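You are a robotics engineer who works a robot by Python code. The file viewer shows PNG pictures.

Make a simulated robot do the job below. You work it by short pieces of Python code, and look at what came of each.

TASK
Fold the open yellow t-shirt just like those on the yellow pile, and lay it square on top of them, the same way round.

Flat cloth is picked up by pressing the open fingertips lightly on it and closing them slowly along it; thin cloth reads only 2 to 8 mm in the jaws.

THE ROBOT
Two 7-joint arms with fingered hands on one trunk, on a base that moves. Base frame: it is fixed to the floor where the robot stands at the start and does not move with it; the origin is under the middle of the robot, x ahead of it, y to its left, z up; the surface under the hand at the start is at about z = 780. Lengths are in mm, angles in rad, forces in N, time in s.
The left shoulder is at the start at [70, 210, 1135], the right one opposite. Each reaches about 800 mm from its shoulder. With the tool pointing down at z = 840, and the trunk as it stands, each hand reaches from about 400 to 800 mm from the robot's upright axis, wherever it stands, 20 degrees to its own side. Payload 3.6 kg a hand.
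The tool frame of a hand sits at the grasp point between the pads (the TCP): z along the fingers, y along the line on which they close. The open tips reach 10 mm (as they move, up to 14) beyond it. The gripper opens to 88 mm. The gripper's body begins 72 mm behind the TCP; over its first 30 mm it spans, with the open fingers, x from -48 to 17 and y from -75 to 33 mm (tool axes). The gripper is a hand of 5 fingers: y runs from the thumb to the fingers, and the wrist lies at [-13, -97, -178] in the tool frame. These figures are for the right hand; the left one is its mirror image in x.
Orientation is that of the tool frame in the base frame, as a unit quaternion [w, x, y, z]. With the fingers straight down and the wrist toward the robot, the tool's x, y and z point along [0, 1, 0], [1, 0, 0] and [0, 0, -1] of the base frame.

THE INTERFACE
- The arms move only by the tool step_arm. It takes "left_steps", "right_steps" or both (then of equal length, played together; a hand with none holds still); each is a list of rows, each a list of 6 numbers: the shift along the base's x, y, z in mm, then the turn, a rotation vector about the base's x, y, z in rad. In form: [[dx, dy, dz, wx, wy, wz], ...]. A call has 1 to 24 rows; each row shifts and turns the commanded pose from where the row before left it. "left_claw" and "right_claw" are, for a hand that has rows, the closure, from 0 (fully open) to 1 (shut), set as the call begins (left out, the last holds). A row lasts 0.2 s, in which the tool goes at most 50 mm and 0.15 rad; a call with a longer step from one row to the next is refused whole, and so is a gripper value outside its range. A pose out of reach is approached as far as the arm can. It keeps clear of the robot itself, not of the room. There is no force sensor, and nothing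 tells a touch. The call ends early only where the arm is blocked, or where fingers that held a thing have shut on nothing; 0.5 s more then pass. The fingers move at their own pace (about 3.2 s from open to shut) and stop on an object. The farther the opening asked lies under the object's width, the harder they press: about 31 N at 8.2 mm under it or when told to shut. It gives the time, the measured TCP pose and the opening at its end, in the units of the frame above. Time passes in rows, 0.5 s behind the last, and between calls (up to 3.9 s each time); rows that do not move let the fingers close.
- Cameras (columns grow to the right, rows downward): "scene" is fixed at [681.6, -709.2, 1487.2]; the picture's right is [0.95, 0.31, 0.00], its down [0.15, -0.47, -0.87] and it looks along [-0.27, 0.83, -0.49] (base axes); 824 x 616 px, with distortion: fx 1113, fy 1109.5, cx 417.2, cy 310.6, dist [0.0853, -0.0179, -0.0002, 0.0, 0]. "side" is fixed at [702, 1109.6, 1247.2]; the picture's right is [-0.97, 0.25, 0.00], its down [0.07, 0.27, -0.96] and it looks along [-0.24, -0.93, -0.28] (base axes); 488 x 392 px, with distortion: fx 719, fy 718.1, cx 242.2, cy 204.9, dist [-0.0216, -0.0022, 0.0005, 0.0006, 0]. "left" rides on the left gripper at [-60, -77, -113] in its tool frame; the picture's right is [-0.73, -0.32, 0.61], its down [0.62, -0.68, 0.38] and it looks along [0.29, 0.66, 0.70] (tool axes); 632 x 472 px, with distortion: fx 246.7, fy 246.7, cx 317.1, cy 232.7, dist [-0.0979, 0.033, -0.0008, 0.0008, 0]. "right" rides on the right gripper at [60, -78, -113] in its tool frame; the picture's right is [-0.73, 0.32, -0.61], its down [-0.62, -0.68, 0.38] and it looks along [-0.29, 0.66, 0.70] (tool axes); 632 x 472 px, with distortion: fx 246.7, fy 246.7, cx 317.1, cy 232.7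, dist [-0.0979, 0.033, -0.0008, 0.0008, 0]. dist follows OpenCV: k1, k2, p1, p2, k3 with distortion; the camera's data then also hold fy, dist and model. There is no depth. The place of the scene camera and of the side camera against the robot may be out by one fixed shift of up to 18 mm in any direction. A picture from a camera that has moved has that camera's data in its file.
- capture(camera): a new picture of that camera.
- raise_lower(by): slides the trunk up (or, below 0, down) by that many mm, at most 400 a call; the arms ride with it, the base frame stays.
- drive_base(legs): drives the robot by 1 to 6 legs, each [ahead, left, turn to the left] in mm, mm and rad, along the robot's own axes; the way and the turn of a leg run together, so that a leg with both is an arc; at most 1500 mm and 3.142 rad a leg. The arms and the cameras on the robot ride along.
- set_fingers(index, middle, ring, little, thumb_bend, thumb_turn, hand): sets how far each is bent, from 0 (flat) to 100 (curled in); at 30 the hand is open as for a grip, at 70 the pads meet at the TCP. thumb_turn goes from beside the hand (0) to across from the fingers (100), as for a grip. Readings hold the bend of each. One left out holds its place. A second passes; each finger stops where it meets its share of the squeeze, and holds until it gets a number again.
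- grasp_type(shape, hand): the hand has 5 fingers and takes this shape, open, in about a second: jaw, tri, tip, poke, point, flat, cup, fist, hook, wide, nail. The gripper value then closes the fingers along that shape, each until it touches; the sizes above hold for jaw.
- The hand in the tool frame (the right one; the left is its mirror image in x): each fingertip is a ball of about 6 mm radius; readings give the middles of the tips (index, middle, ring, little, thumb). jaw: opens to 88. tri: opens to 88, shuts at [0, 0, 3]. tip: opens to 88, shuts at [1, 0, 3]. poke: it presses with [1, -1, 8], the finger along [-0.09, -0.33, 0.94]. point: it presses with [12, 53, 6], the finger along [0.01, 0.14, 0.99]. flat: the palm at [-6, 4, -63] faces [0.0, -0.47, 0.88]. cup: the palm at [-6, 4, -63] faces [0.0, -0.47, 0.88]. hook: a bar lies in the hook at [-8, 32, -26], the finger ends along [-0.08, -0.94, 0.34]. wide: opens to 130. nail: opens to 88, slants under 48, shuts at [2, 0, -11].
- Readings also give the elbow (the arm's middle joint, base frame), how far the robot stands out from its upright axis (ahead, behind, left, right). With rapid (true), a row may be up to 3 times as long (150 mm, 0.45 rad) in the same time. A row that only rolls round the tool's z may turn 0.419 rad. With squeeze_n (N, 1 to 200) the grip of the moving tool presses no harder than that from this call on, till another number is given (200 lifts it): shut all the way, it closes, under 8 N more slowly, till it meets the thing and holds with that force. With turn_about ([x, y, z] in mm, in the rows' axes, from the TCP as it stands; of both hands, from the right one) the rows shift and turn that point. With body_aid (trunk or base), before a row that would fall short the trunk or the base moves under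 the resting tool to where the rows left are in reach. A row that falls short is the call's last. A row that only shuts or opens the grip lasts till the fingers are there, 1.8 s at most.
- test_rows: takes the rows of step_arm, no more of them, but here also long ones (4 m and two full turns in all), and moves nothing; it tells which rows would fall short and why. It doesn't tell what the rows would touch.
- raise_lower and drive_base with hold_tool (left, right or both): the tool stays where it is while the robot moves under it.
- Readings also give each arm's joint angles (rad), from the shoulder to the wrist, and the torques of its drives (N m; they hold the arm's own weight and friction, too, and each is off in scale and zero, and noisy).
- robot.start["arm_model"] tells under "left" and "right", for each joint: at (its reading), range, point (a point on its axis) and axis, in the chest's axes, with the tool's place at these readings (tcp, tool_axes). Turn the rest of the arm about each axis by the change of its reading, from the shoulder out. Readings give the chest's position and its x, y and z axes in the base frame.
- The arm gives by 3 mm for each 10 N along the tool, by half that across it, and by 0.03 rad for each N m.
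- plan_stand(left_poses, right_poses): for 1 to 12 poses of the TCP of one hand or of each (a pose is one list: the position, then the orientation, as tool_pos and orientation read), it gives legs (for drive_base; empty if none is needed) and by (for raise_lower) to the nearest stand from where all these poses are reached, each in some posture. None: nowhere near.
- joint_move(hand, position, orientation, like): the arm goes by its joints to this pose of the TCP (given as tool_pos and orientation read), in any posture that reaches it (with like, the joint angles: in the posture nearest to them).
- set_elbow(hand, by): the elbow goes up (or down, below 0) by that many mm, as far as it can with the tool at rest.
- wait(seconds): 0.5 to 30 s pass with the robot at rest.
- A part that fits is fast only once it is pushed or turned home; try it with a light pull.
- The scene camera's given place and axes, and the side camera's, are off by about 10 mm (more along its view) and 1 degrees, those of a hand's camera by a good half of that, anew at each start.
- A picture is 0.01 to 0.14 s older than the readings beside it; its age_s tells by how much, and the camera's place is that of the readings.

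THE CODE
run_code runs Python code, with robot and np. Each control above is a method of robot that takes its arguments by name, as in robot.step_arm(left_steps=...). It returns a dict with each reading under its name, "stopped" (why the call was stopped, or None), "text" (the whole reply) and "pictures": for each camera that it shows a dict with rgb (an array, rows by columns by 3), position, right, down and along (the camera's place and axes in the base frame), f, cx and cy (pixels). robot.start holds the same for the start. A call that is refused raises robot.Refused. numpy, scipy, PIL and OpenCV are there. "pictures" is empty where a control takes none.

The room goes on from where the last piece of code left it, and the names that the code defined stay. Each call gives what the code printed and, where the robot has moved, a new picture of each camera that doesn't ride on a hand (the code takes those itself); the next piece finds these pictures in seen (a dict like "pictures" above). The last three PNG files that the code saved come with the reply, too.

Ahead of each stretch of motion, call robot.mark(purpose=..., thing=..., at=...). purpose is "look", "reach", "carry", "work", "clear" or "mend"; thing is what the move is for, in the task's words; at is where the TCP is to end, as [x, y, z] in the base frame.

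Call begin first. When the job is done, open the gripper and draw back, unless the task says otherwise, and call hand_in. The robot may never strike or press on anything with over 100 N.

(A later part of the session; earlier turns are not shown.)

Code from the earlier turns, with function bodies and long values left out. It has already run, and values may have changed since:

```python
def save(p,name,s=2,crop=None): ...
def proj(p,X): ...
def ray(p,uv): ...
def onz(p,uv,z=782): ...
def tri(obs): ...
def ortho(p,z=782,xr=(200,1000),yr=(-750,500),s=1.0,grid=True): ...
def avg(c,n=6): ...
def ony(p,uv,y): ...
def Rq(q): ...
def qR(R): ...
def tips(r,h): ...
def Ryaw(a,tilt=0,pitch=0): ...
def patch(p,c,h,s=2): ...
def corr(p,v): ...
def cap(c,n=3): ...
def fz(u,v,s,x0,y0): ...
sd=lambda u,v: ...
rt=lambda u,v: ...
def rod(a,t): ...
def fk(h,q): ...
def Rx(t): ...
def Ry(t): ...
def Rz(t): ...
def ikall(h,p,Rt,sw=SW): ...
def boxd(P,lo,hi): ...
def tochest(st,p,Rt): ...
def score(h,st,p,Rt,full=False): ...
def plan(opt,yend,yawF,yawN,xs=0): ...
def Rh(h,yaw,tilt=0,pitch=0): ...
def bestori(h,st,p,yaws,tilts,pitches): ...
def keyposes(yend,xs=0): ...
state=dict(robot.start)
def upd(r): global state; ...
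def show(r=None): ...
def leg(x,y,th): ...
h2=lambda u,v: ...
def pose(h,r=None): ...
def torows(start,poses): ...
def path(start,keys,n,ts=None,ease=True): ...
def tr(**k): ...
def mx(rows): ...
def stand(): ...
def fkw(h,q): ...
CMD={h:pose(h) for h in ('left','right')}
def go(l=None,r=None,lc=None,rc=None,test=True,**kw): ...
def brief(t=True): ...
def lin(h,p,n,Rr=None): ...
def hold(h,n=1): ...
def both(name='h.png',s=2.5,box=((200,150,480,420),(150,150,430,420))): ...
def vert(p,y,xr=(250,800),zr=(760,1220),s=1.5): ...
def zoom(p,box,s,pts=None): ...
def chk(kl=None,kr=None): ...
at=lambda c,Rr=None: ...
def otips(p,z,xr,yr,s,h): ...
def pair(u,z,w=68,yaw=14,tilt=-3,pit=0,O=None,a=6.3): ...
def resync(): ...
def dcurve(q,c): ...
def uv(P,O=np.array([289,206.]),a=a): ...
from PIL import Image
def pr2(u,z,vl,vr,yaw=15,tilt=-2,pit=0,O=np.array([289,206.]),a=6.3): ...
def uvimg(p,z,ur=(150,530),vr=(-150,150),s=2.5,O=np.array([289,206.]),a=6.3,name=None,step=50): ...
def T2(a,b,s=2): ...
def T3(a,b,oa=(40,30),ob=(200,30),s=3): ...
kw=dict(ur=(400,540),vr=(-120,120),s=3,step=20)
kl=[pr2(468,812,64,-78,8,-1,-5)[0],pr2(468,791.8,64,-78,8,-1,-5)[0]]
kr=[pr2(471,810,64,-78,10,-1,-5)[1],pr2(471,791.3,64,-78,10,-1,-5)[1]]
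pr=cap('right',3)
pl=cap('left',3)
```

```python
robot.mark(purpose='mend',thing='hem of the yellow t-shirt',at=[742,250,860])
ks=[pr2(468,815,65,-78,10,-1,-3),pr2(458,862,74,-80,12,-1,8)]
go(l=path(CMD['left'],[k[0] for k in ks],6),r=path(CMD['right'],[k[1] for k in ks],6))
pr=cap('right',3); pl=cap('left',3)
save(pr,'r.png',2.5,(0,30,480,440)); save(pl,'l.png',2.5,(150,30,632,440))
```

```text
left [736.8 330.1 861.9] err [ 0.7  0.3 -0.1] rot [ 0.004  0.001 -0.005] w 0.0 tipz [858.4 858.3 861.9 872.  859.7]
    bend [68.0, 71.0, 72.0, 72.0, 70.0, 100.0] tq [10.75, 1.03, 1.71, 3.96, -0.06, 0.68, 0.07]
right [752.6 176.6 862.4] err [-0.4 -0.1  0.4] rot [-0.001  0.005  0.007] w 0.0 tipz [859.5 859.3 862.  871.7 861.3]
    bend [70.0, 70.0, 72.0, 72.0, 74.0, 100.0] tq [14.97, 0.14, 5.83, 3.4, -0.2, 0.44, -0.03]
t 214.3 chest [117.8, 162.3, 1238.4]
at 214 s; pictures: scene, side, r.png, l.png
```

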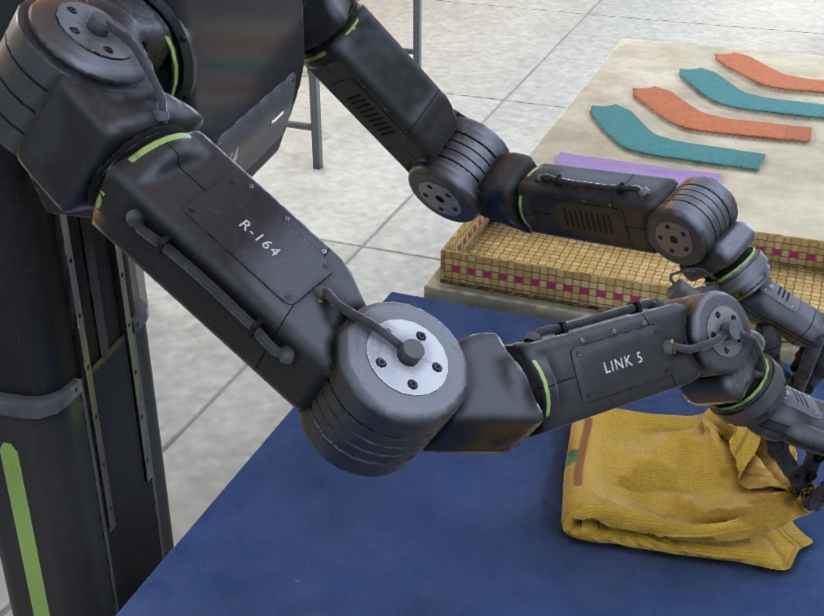

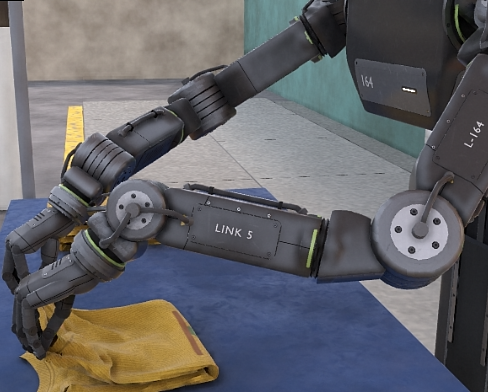

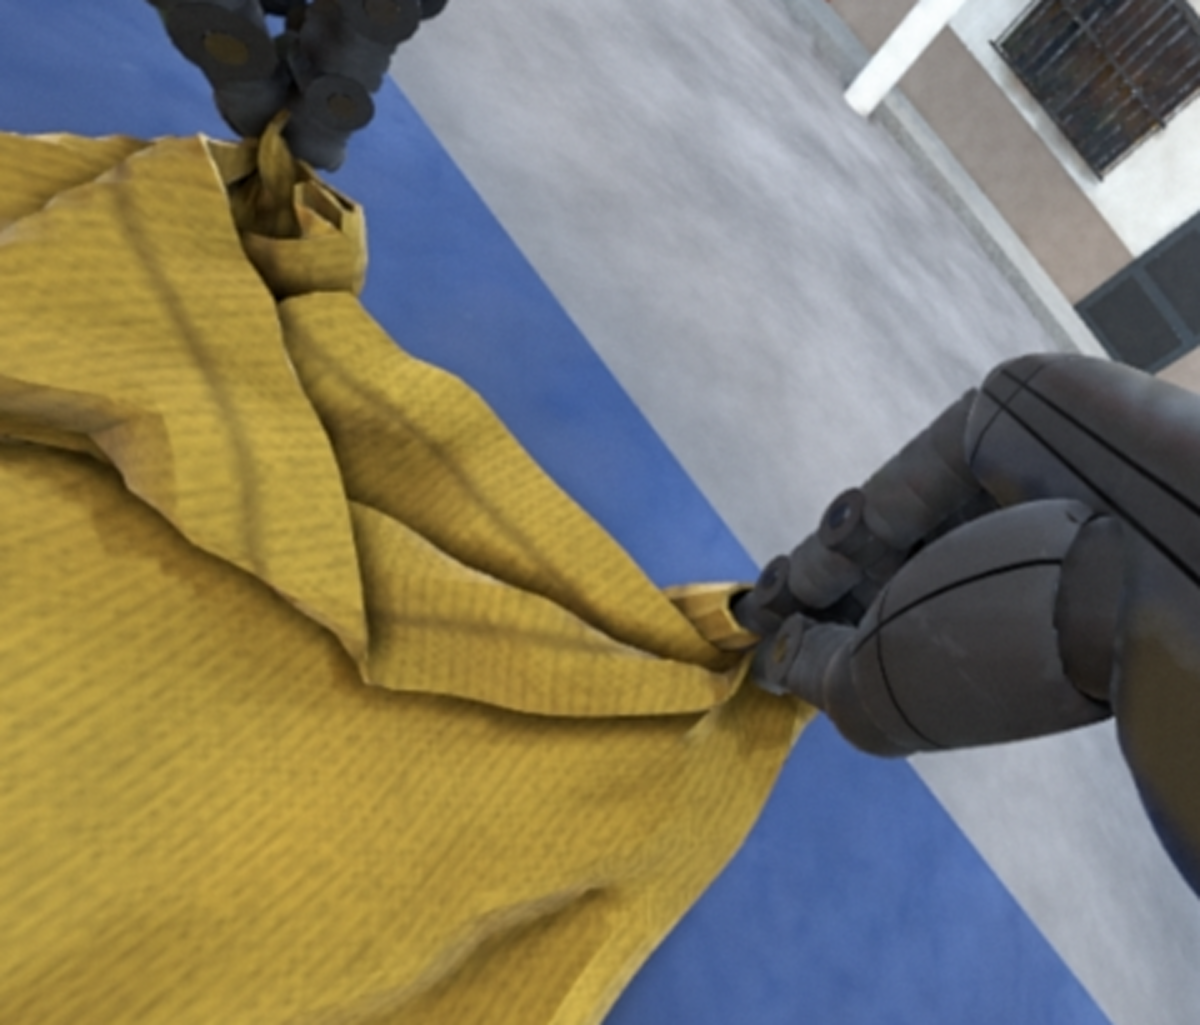

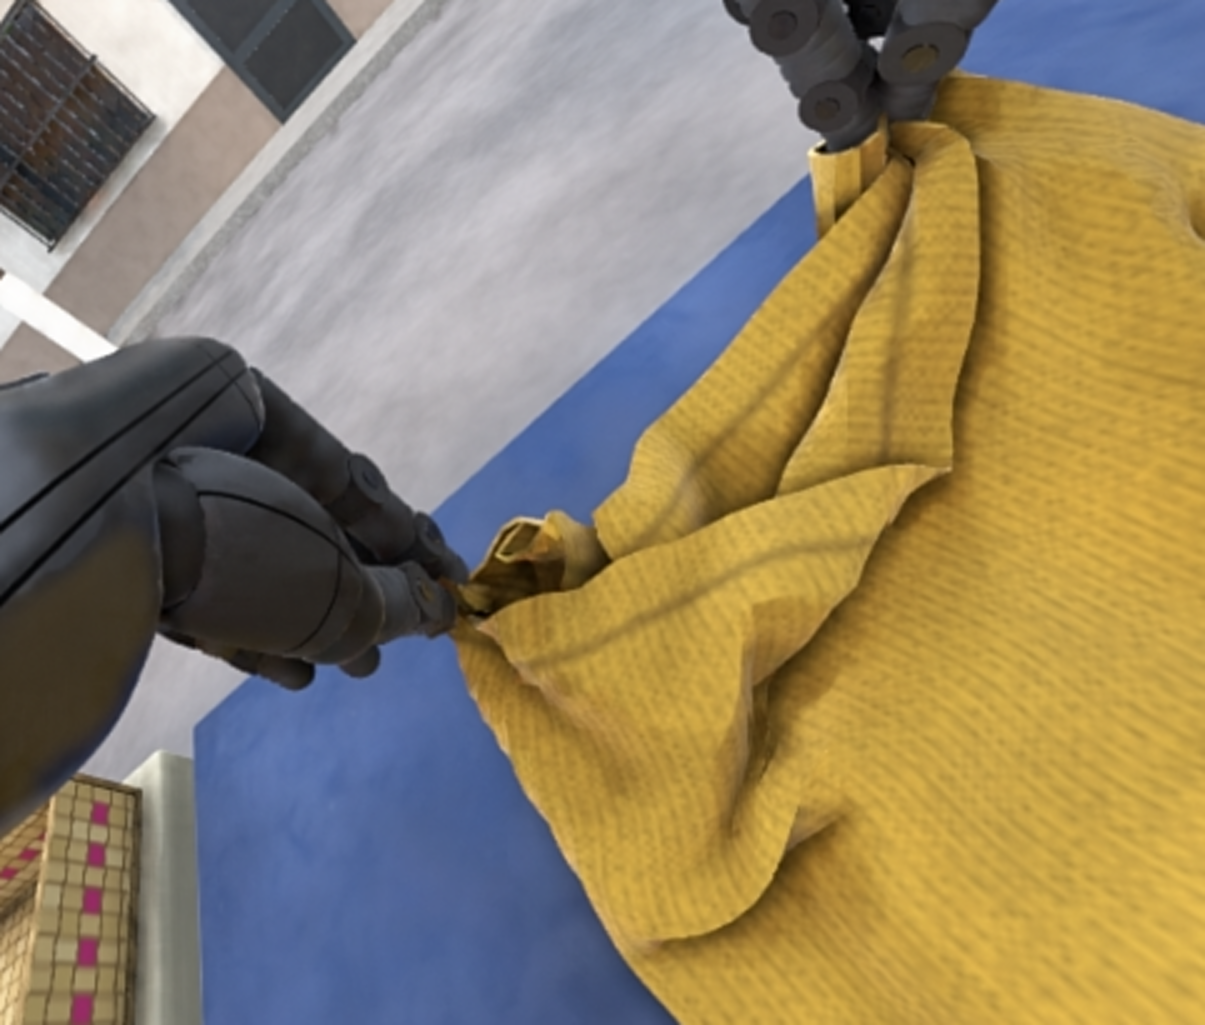

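```python
def T4(a,b,oa=(0,30),ob=(150,30),s=2.5):
    P=tri([(pr,(np.array(a)+.5)/s-.5+oa),(pl,(np.array(b)+.5)/s-.5+ob)])
    P=P[0] if isinstance(P,tuple) else P
    return np.array([*uv(P),P[2]])
pts=[np.array([*uv(state['left_tool_pos']),858]),T4((205,137),(480,625)),T4((367,683),(950,468)),T4((715,710),(965,135)),np.array([*uv(state['right_tool_pos']),859])]
print(np.round(pts,1)); print([round(np.linalg.norm(a-b),1) for a,b in zip(pts[:-1],pts[1:])])
```

```text
[[458.7  74.2 858. ]
 [445.7  68.1 857.9]
 [412.4 -27.4 818.2]
 [440.6 -78.5 856.3]
 [457.6 -80.1 859. ]]
[np.float64(14.4), np.float64(108.7), np.float64(69.7), np.float64(17.2)]
at 214 s; pictures: none, as the robot has not moved
```

```python
robot.mark(purpose='mend',thing='hem of the yellow t-shirt',at=[615,240,978])
ks=[pr2(405,922,86,-90,13,-1,12),pr2(325,980,92,-96,14,-1,14)]
go(l=path(CMD['left'],[k[0] for k in ks],9),r=path(CMD['right'],[k[1] for k in ks],9))
pr=cap('right',3); pl=cap('left',3)
save(pr,'r.png',2); save(pl,'l.png',2)
ps=cap('scene',3); pd=cap('side',3)
im=np.concatenate([uvimg(ps,790),uvimg(pd,790)],1); Image.fromarray(im).save('o.png')
```

```text
left [602.7 333.4 980.3] err [0.8 0.3 0.3] rot [-0.     0.002  0.002] w 0.0 tipz [977.3 977.  980.  990.  978.1]
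    bend [68.0, 71.0, 72.0, 72.0, 70.0, 100.0] tq [7.85, 2.26, 1.72, 3.06, -0.17, 0.68, 0.07]
right [621.7 146.1 980.1] err [-0.9 -0.1  0.1] rot [0.001 0.005 0.001] w 0.0 tipz [977.4 977.6 979.6 989.1 978.8]
    bend [70.0, 69.0, 72.0, 72.0, 74.0, 100.0] tq [12.21, 0.38, 5.49, 3.66, -0.46, 0.26, 0.03]
t 216.7 chest [116.9, 162.2, 1238.5]
at 217 s; pictures: scene, side, r.png, l.png, o.png
```

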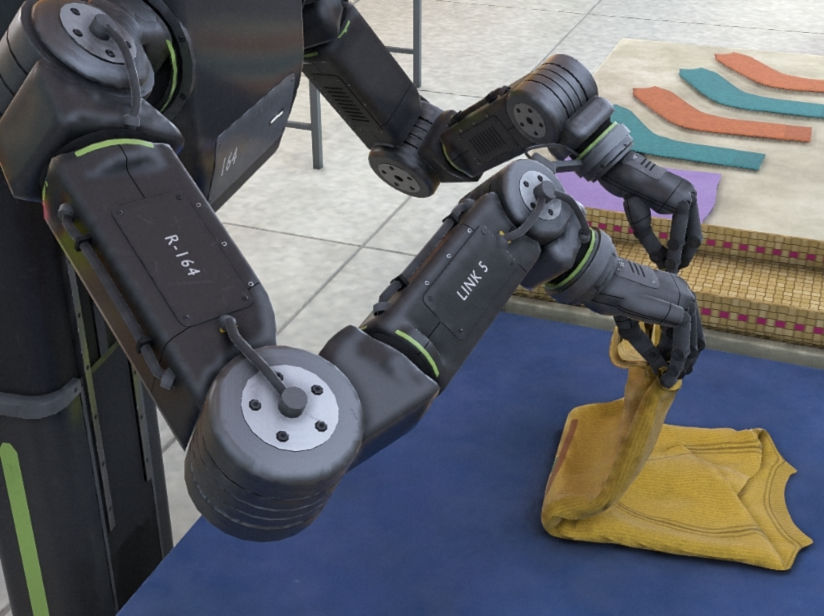

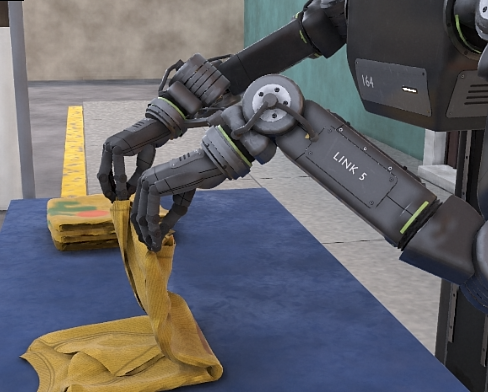

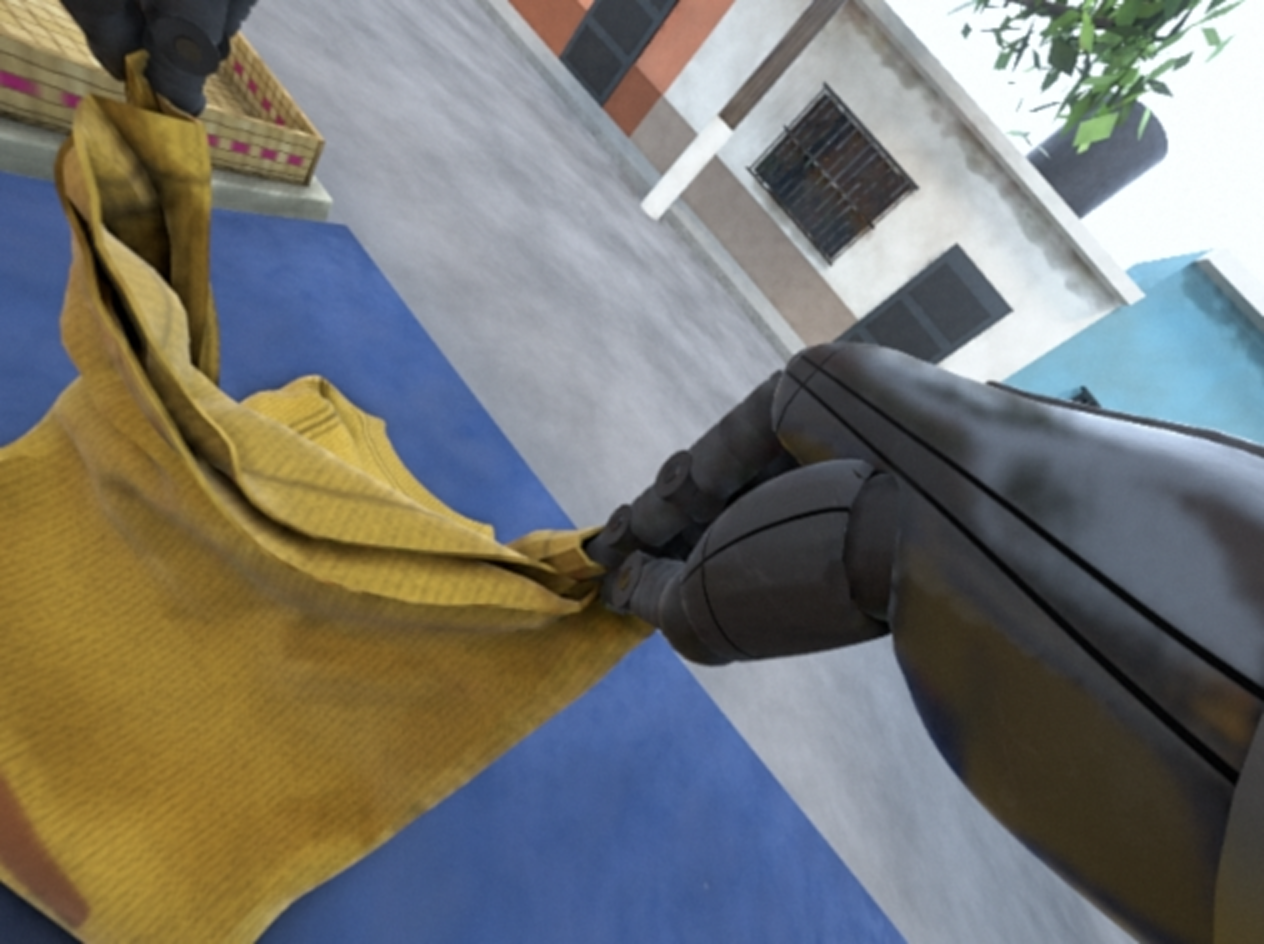

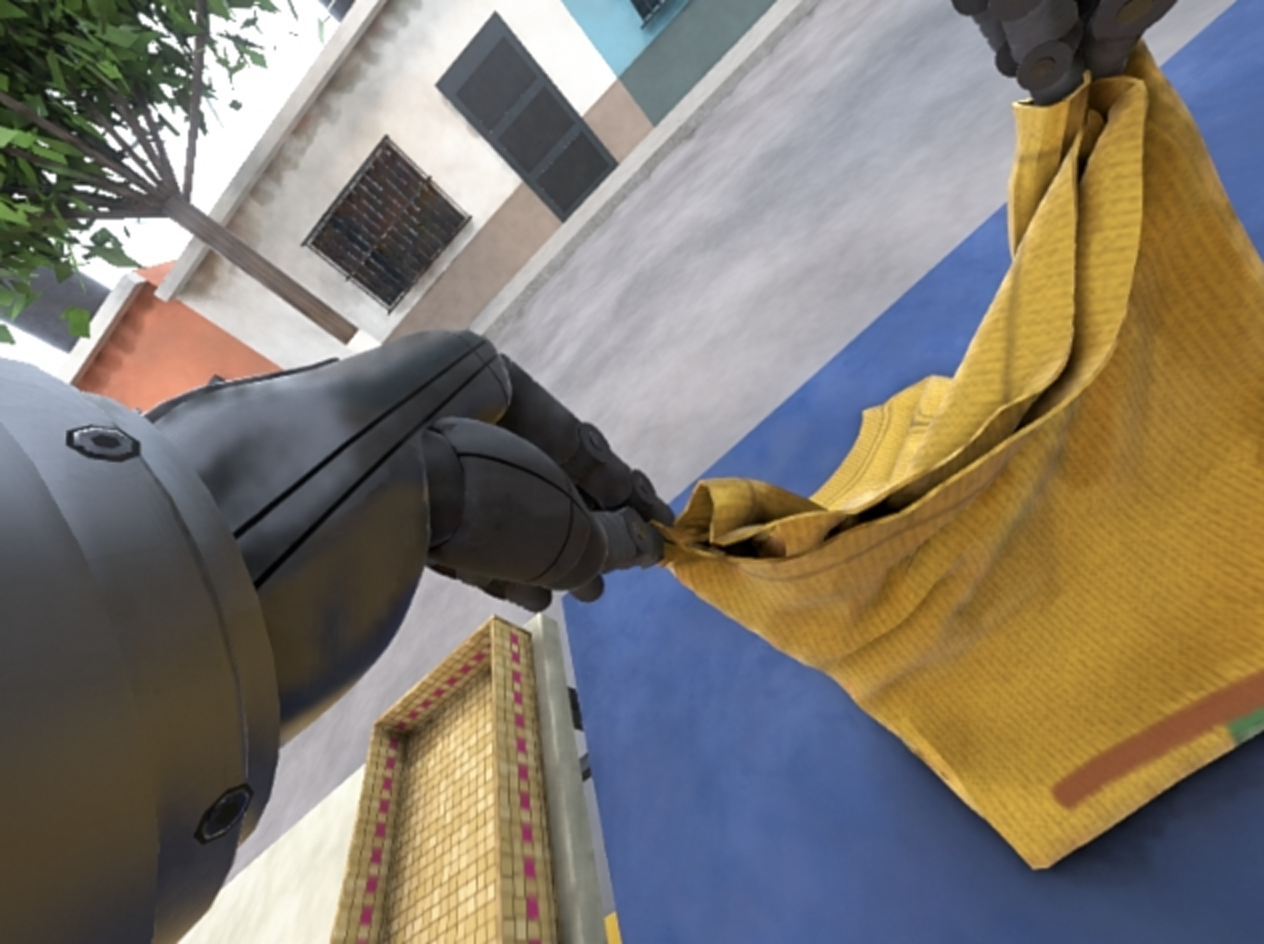

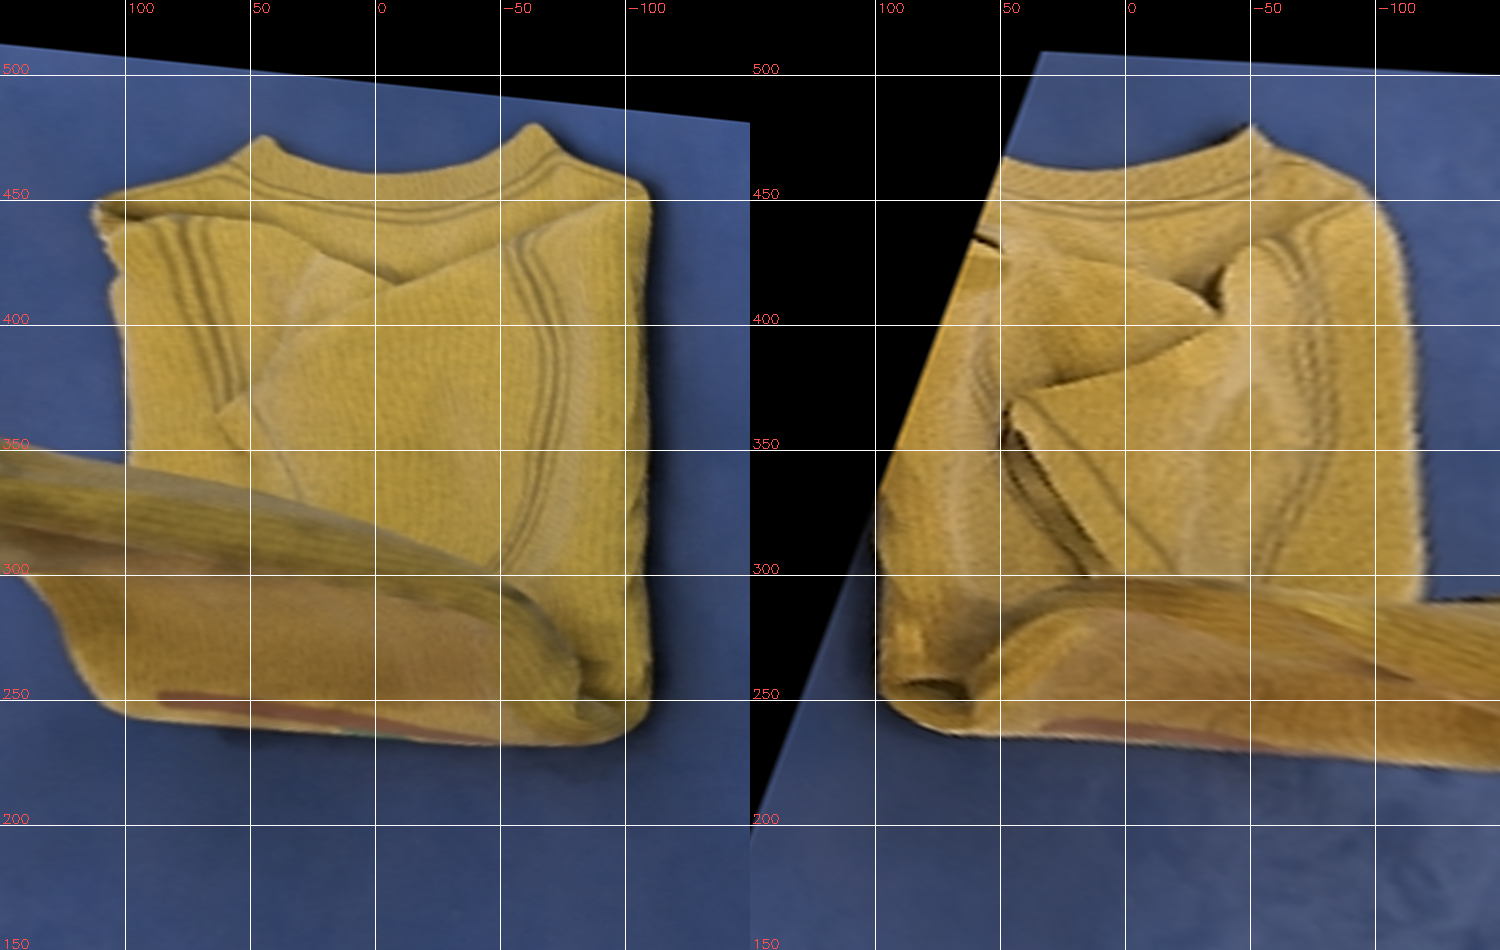

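```python
robot.mark(purpose='work',thing='hem half of the yellow t-shirt',at=[733,252,850])
ks=[pr2(398,926,97,-103,13,-1,18),pr2(444,856,98,-105,12,-1,20)]
go(l=path(CMD['left'],[k[0] for k in ks],9),r=path(CMD['right'],[k[1] for k in ks],9))
pr=cap('right',3); pl=cap('left',3)
save(pr,'r.png',2); save(pl,'l.png',2)
ps=cap('scene',3); pd=cap('side',3)
im=np.concatenate([uvimg(ps,795),uvimg(pd,795)],1); Image.fromarray(im).save('o.png')
```

```text
left [720.3 352.4 855.5] err [ 0.7  0.3 -0.5] rot [0.003 0.001 0.001] w 0.0 tipz [853.  852.7 855.2 865.  853.3]
    bend [68.0, 71.0, 72.0, 72.0, 70.0, 100.0] tq [8.93, 1.18, 1.69, 3.78, -0.2, 0.99, 0.1]
right [740.9 150.3 856.3] err [-0.9 -0.1  0.3] rot [0.001 0.01  0.007] w 0.0 tipz [853.7 854.4 855.7 865.  854.9]
    bend [71.0, 69.0, 72.0, 72.0, 74.0, 100.0] tq [13.27, -0.32, 5.49, 3.58, -0.44, 0.38, 0.06]
t 219.3 chest [117.5, 162.3, 1238.9]
at 220 s; pictures: scene, side, r.png, l.png, o.png
```

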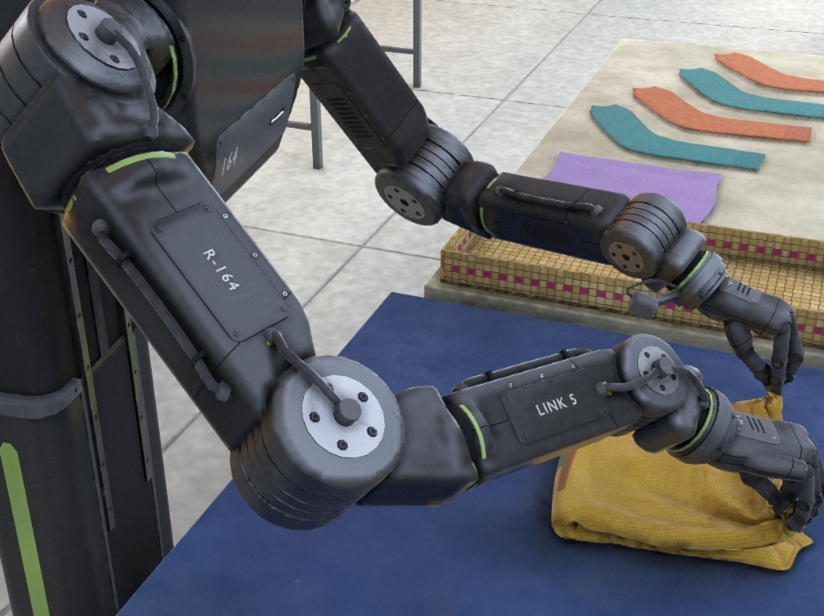

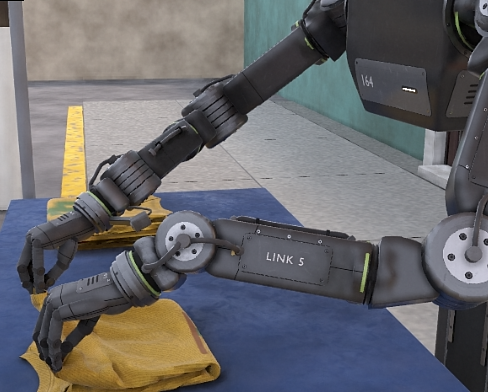

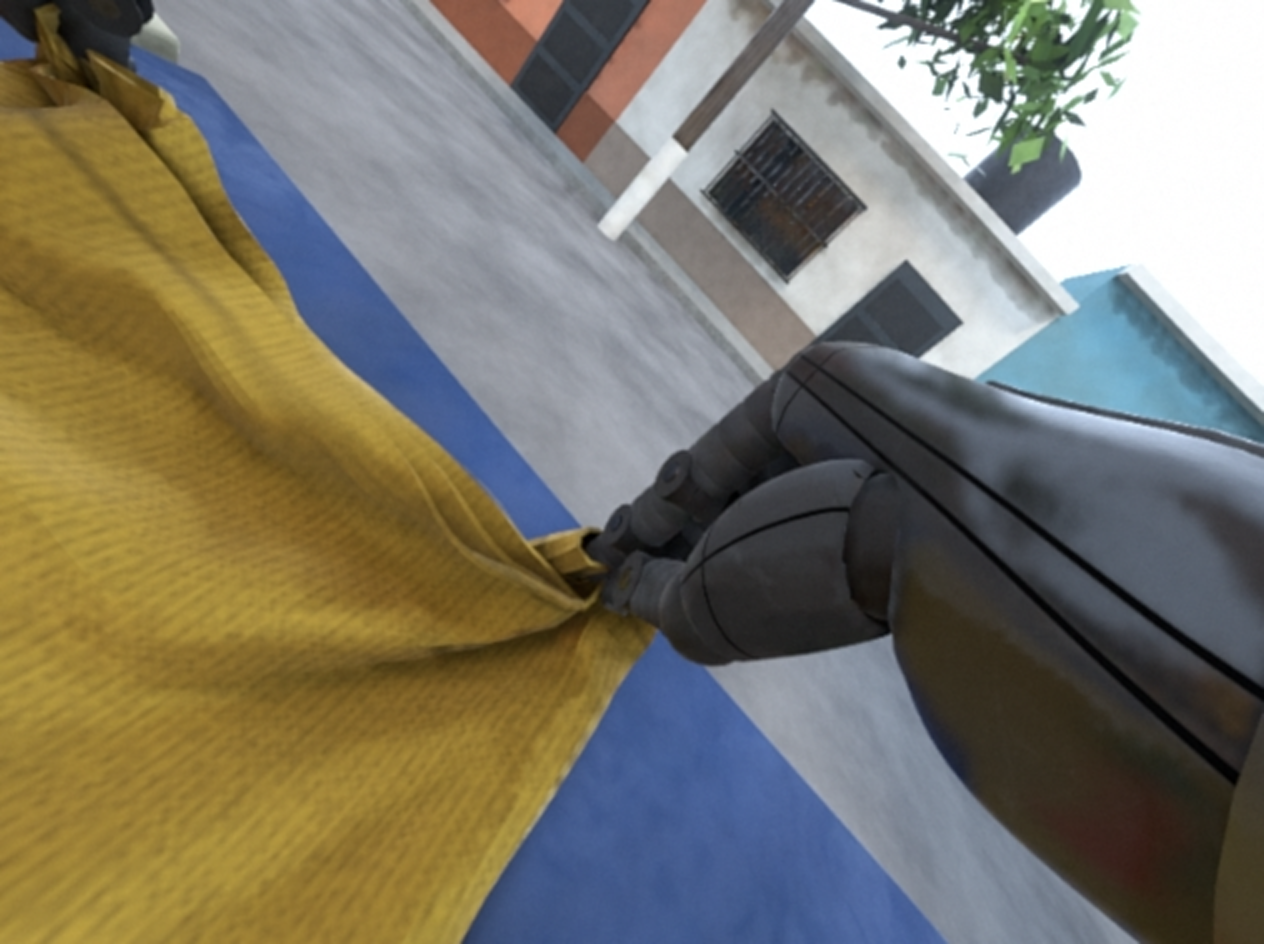

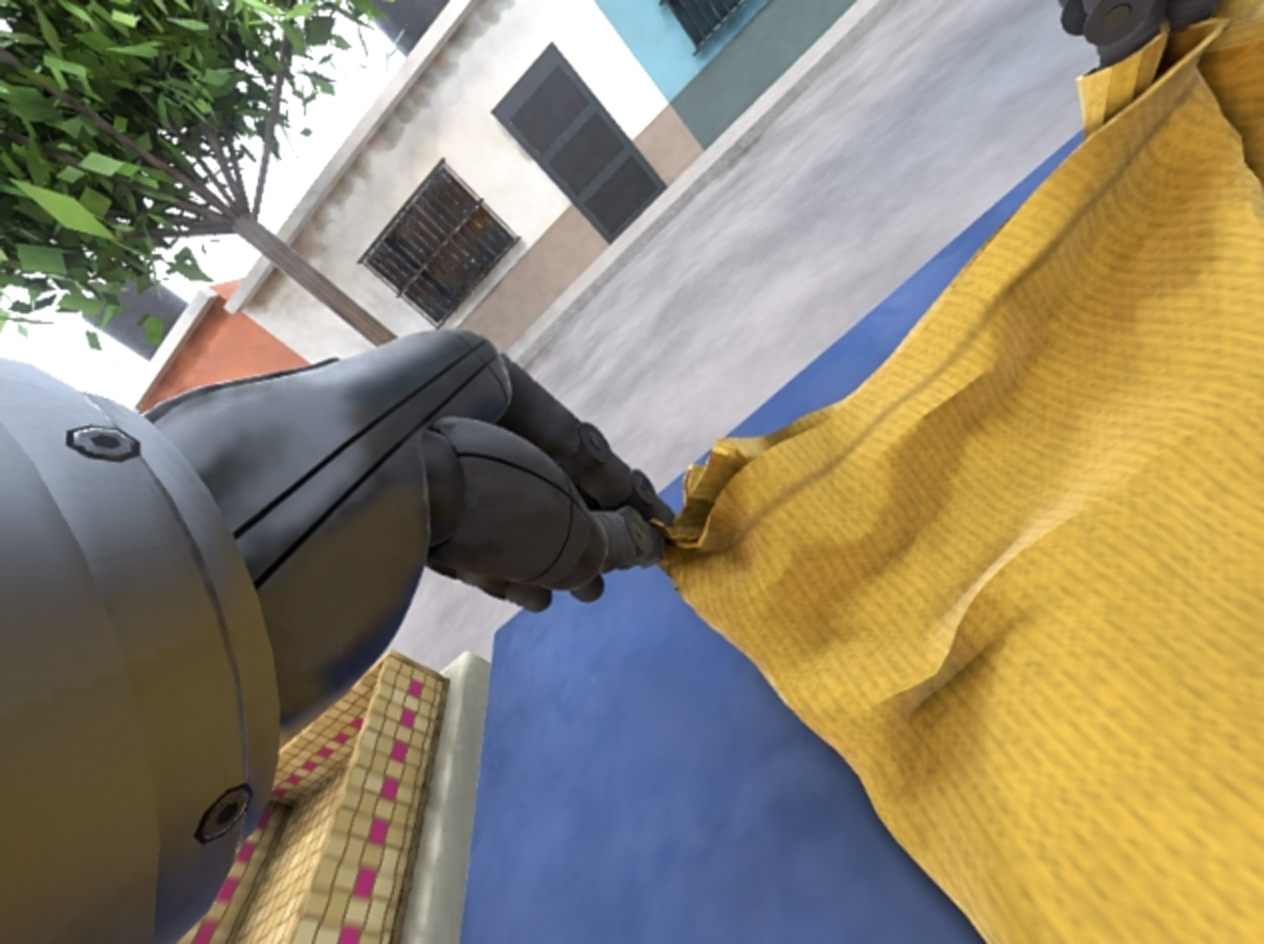

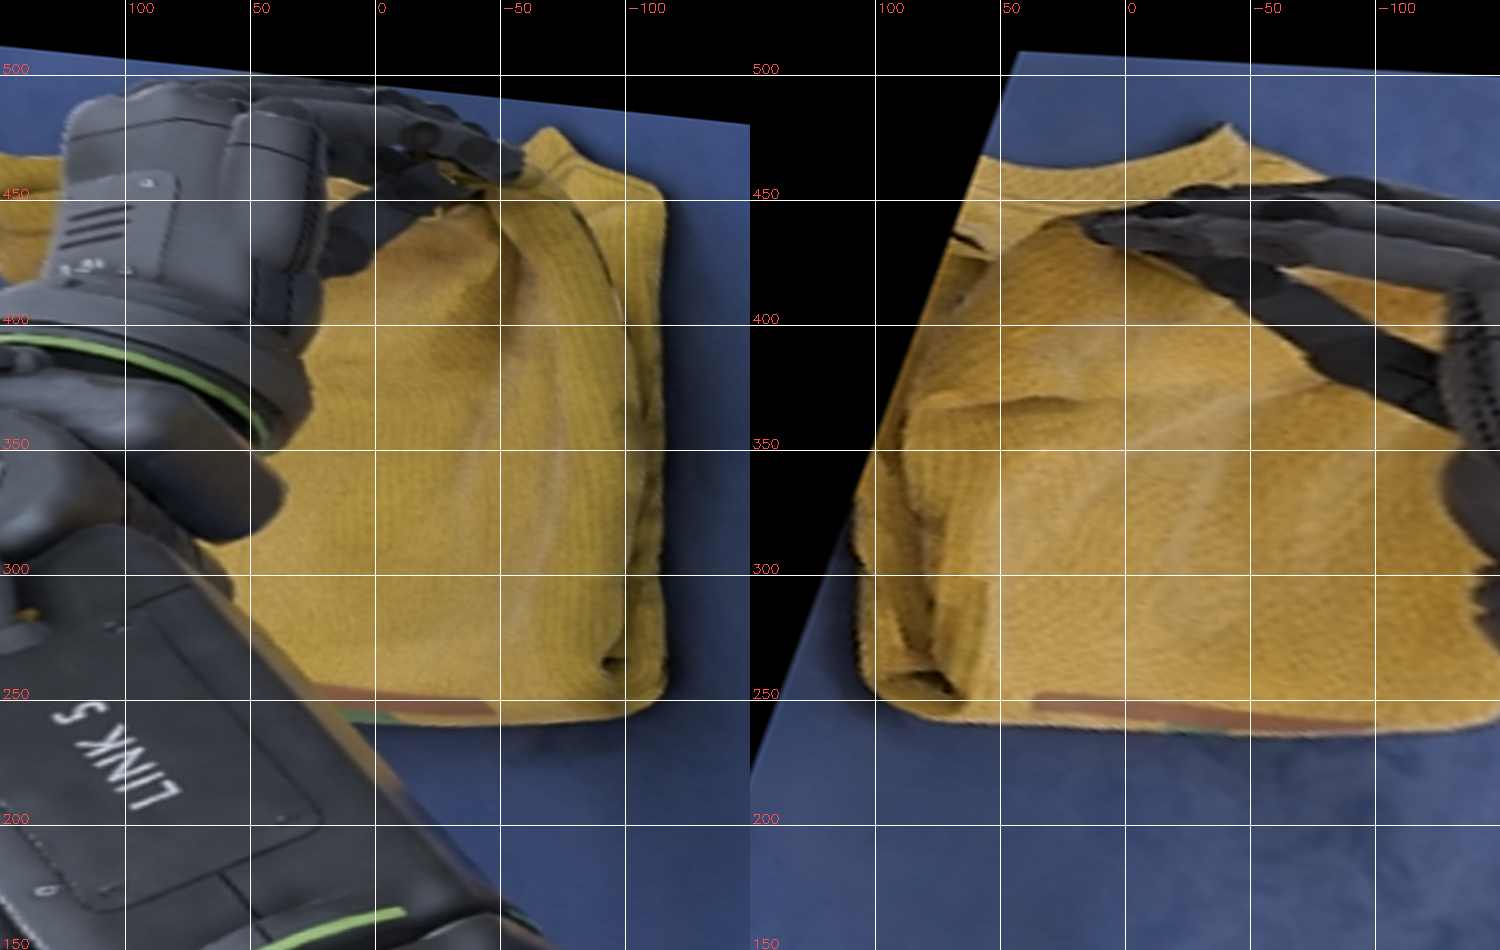

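```python
robot.mark(purpose='work',thing='hem half of the yellow t-shirt',at=[742,252,803])
ks=[pr2(453,826,94,-101,11,-1,16),pr2(455,803,88,-96,10,-1,10)]
go(l=path(CMD['left'],[k[0] for k in ks],5),r=path(CMD['right'],[k[1] for k in ks],5))
pr=cap('right',3); pl=cap('left',3)
kw=dict(ur=(330,520),vr=(-130,130),s=2.8,step=50)
Image.fromarray(np.concatenate([uvimg(pl,803,**kw),uvimg(pr,803,**kw)],1)).save('o.png')
save(pr,'r.png',1.6); save(pl,'l.png',1.6)
```

```text
left [732.3 343.5 802.8] err [ 0.7  0.1 -0.2] rot [0.    0.001 0.001] w 0.0 tipz [799.4 799.3 802.7 812.7 800.8]
    bend [68.0, 71.0, 72.0, 72.0, 70.0, 100.0] tq [10.38, 0.44, 1.12, 3.76, -0.09, 0.62, 0.1]
right [751.4 160.5 803.8] err [-0.4 -0.   0.8] rot [0.004 0.002 0.001] w 0.0 tipz [801.  800.9 803.3 812.9 802.6]
    bend [70.0, 69.0, 72.0, 72.0, 74.0, 100.0] tq [15.04, -0.51, 4.46, 3.33, -0.15, 0.27, 0.04]
t 221.5 chest [117.8, 162.3, 1238.9]
at 222 s; pictures: scene, side, o.png, r.png, l.png
```

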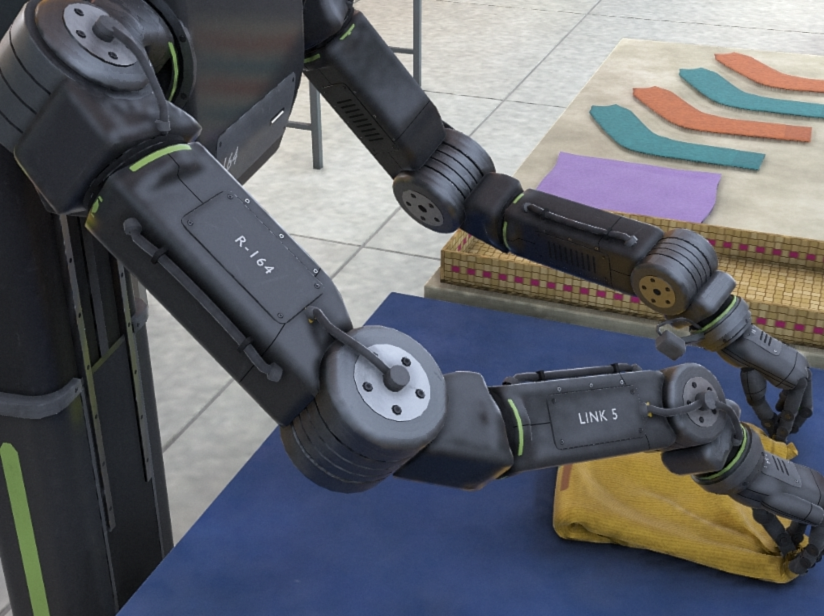

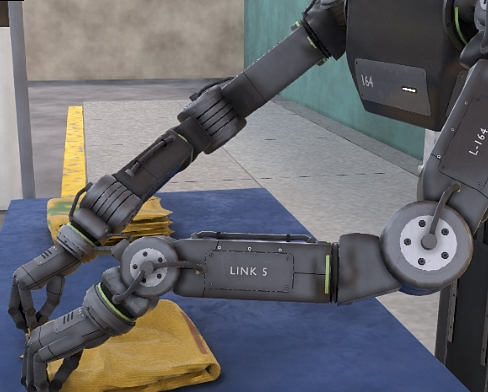

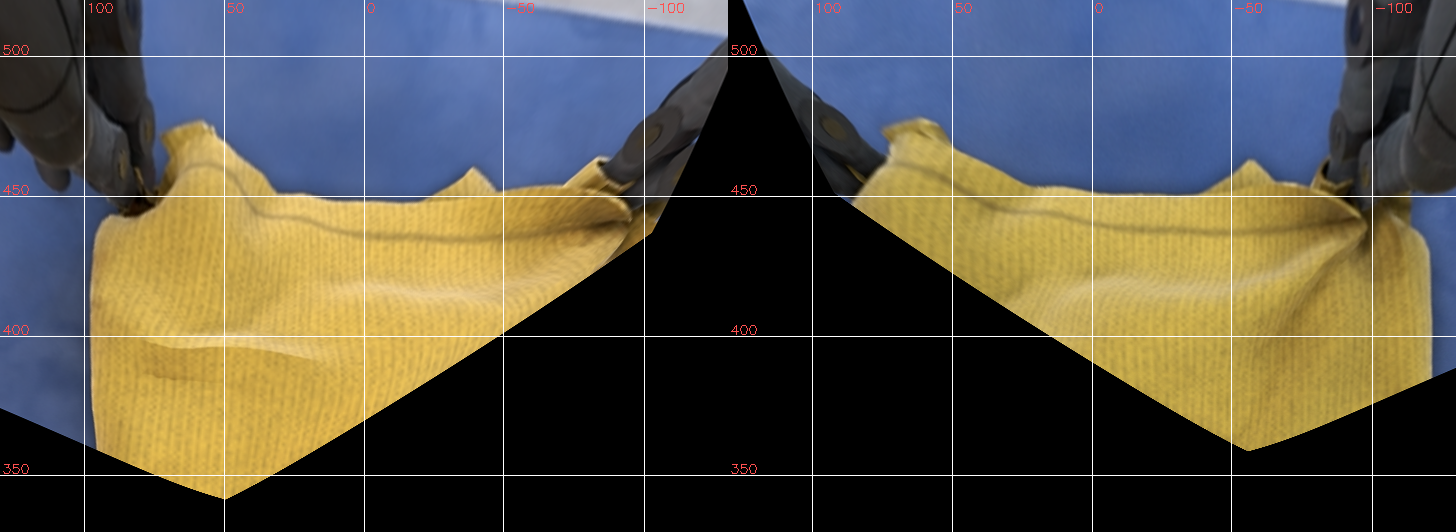

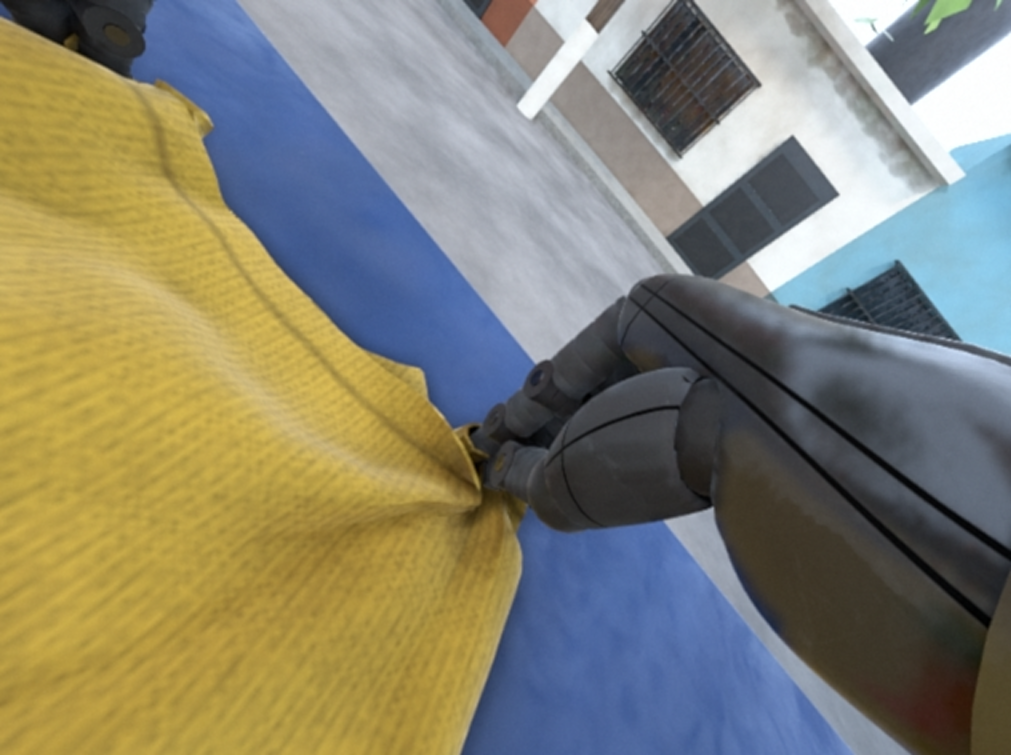

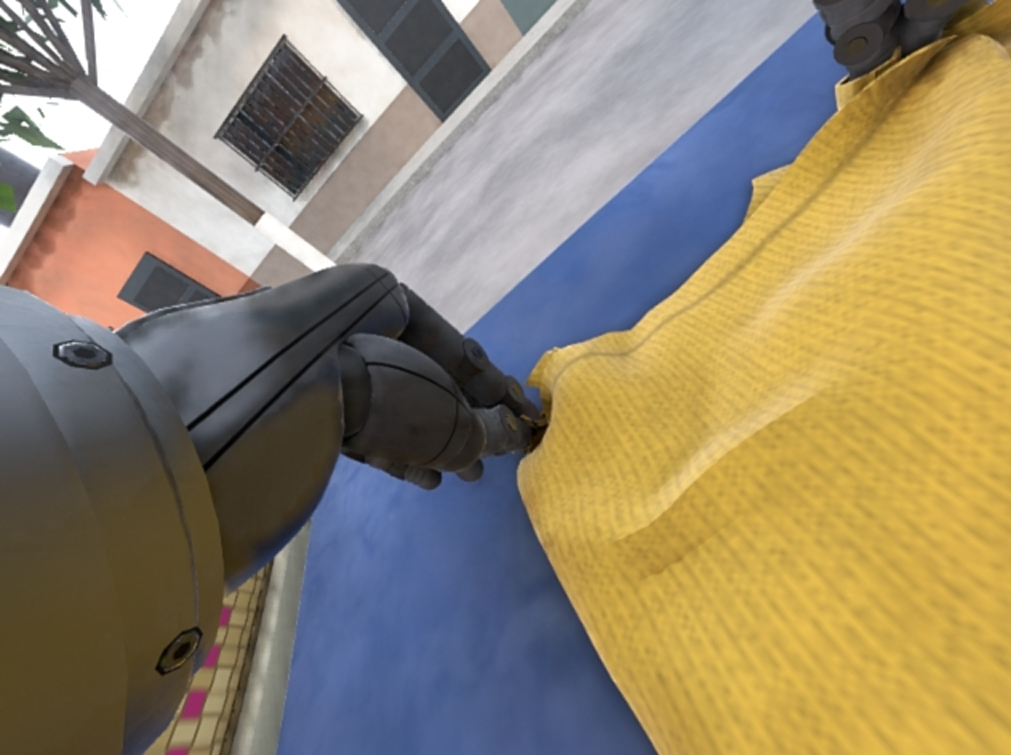

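```python
ks=[pr2(458,803,87,-86,10,-1,9)]
go(l=path(CMD['left'],[k[0] for k in ks],2),r=path(CMD['right'],[k[1] for k in ks],2))
robot.mark(purpose='clear',thing='hem of the yellow t-shirt',at=[745,255,850])
ks=[pr2(462,803,87,-86,10,-1,8),pr2(468,805,86,-85,10,-1,6),pr2(470,822,84,-84,10,-1,3),pr2(458,850,74,-78,10,-1,-2)]
L=lin('left',ks[0][0][0],2,ks[0][0][1])+path(ks[0][0],[ks[1][0]],3,ease=False)+path(ks[1][0],[k[0] for k in ks[2:]],4)
Rr=lin('right',ks[0][1][0],2,ks[0][1][1])+path(ks[0][1],[ks[1][1]],3,ease=False)+path(ks[1][1],[k[1] for k in ks[2:]],4)
go(l=L,r=Rr,lc=0.7,rc=0.7)
pr=cap('right',3); pl=cap('left',3)
kw=dict(ur=(330,520),vr=(-130,130),s=2.8,step=50)
Image.fromarray(np.concatenate([uvimg(pl,803,**kw),uvimg(pr,803,**kw)],1)).save('o.png')
save(pr,'r.png',1.6); save(pl,'l.png',1.6)
```

```text
left [735.3 342.9 802.8] err [ 0.6  0.2 -0.2] rot [0.001 0.005 0.001] w 0.0 tipz [799.3 799.2 802.7 812.8 800.8]
    bend [68.0, 71.0, 72.0, 72.0, 70.0, 100.0] tq [10.08, 0.57, 1.27, 4.02, -0.1, 0.89, 0.13]
right [753.  171.  803.1] err [-0.7  0.2  0.1] rot [0.002 0.003 0.002] w 0.0 tipz [800.3 800.1 802.6 812.3 801.9]
    bend [71.0, 69.0, 72.0, 72.0, 74.0, 100.0] tq [15.21, -1.08, 4.44, 3.26, -0.1, 0.34, 0.01]
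t 227.3 chest [117.7, 162.4, 1238.8]
left [737.1 330.7 849.2] err [ 1.   0.9 -0.8] rot [ 0.001  0.003 -0.004] w 26.0 tipz [845.3 845.5 848.1 857.7 846.7]
    bend [58.0, 58.0, 58.0, 58.0, 59.0, 100.0] tq [12.01, 0.23, 1.43, 3.7, -0.06, 0.56, 0.06]
right [752.  178.4 850.3] err [-0.8 -0.3  0.3] rot [0.003 0.002 0.005] w 27.8 tipz [847.3 846.2 849.5 858.8 849.5]
    bend [58.0, 58.0, 58.0, 58.0, 57.0, 100.0] tq [16.86, -0.84, 4.79, 2.34, -0.15, 0.26, -0.03]
t 229.8 chest [118.2, 162.3, 1239.0]
at 230 s; pictures: scene, side, o.png, r.png, l.png
```

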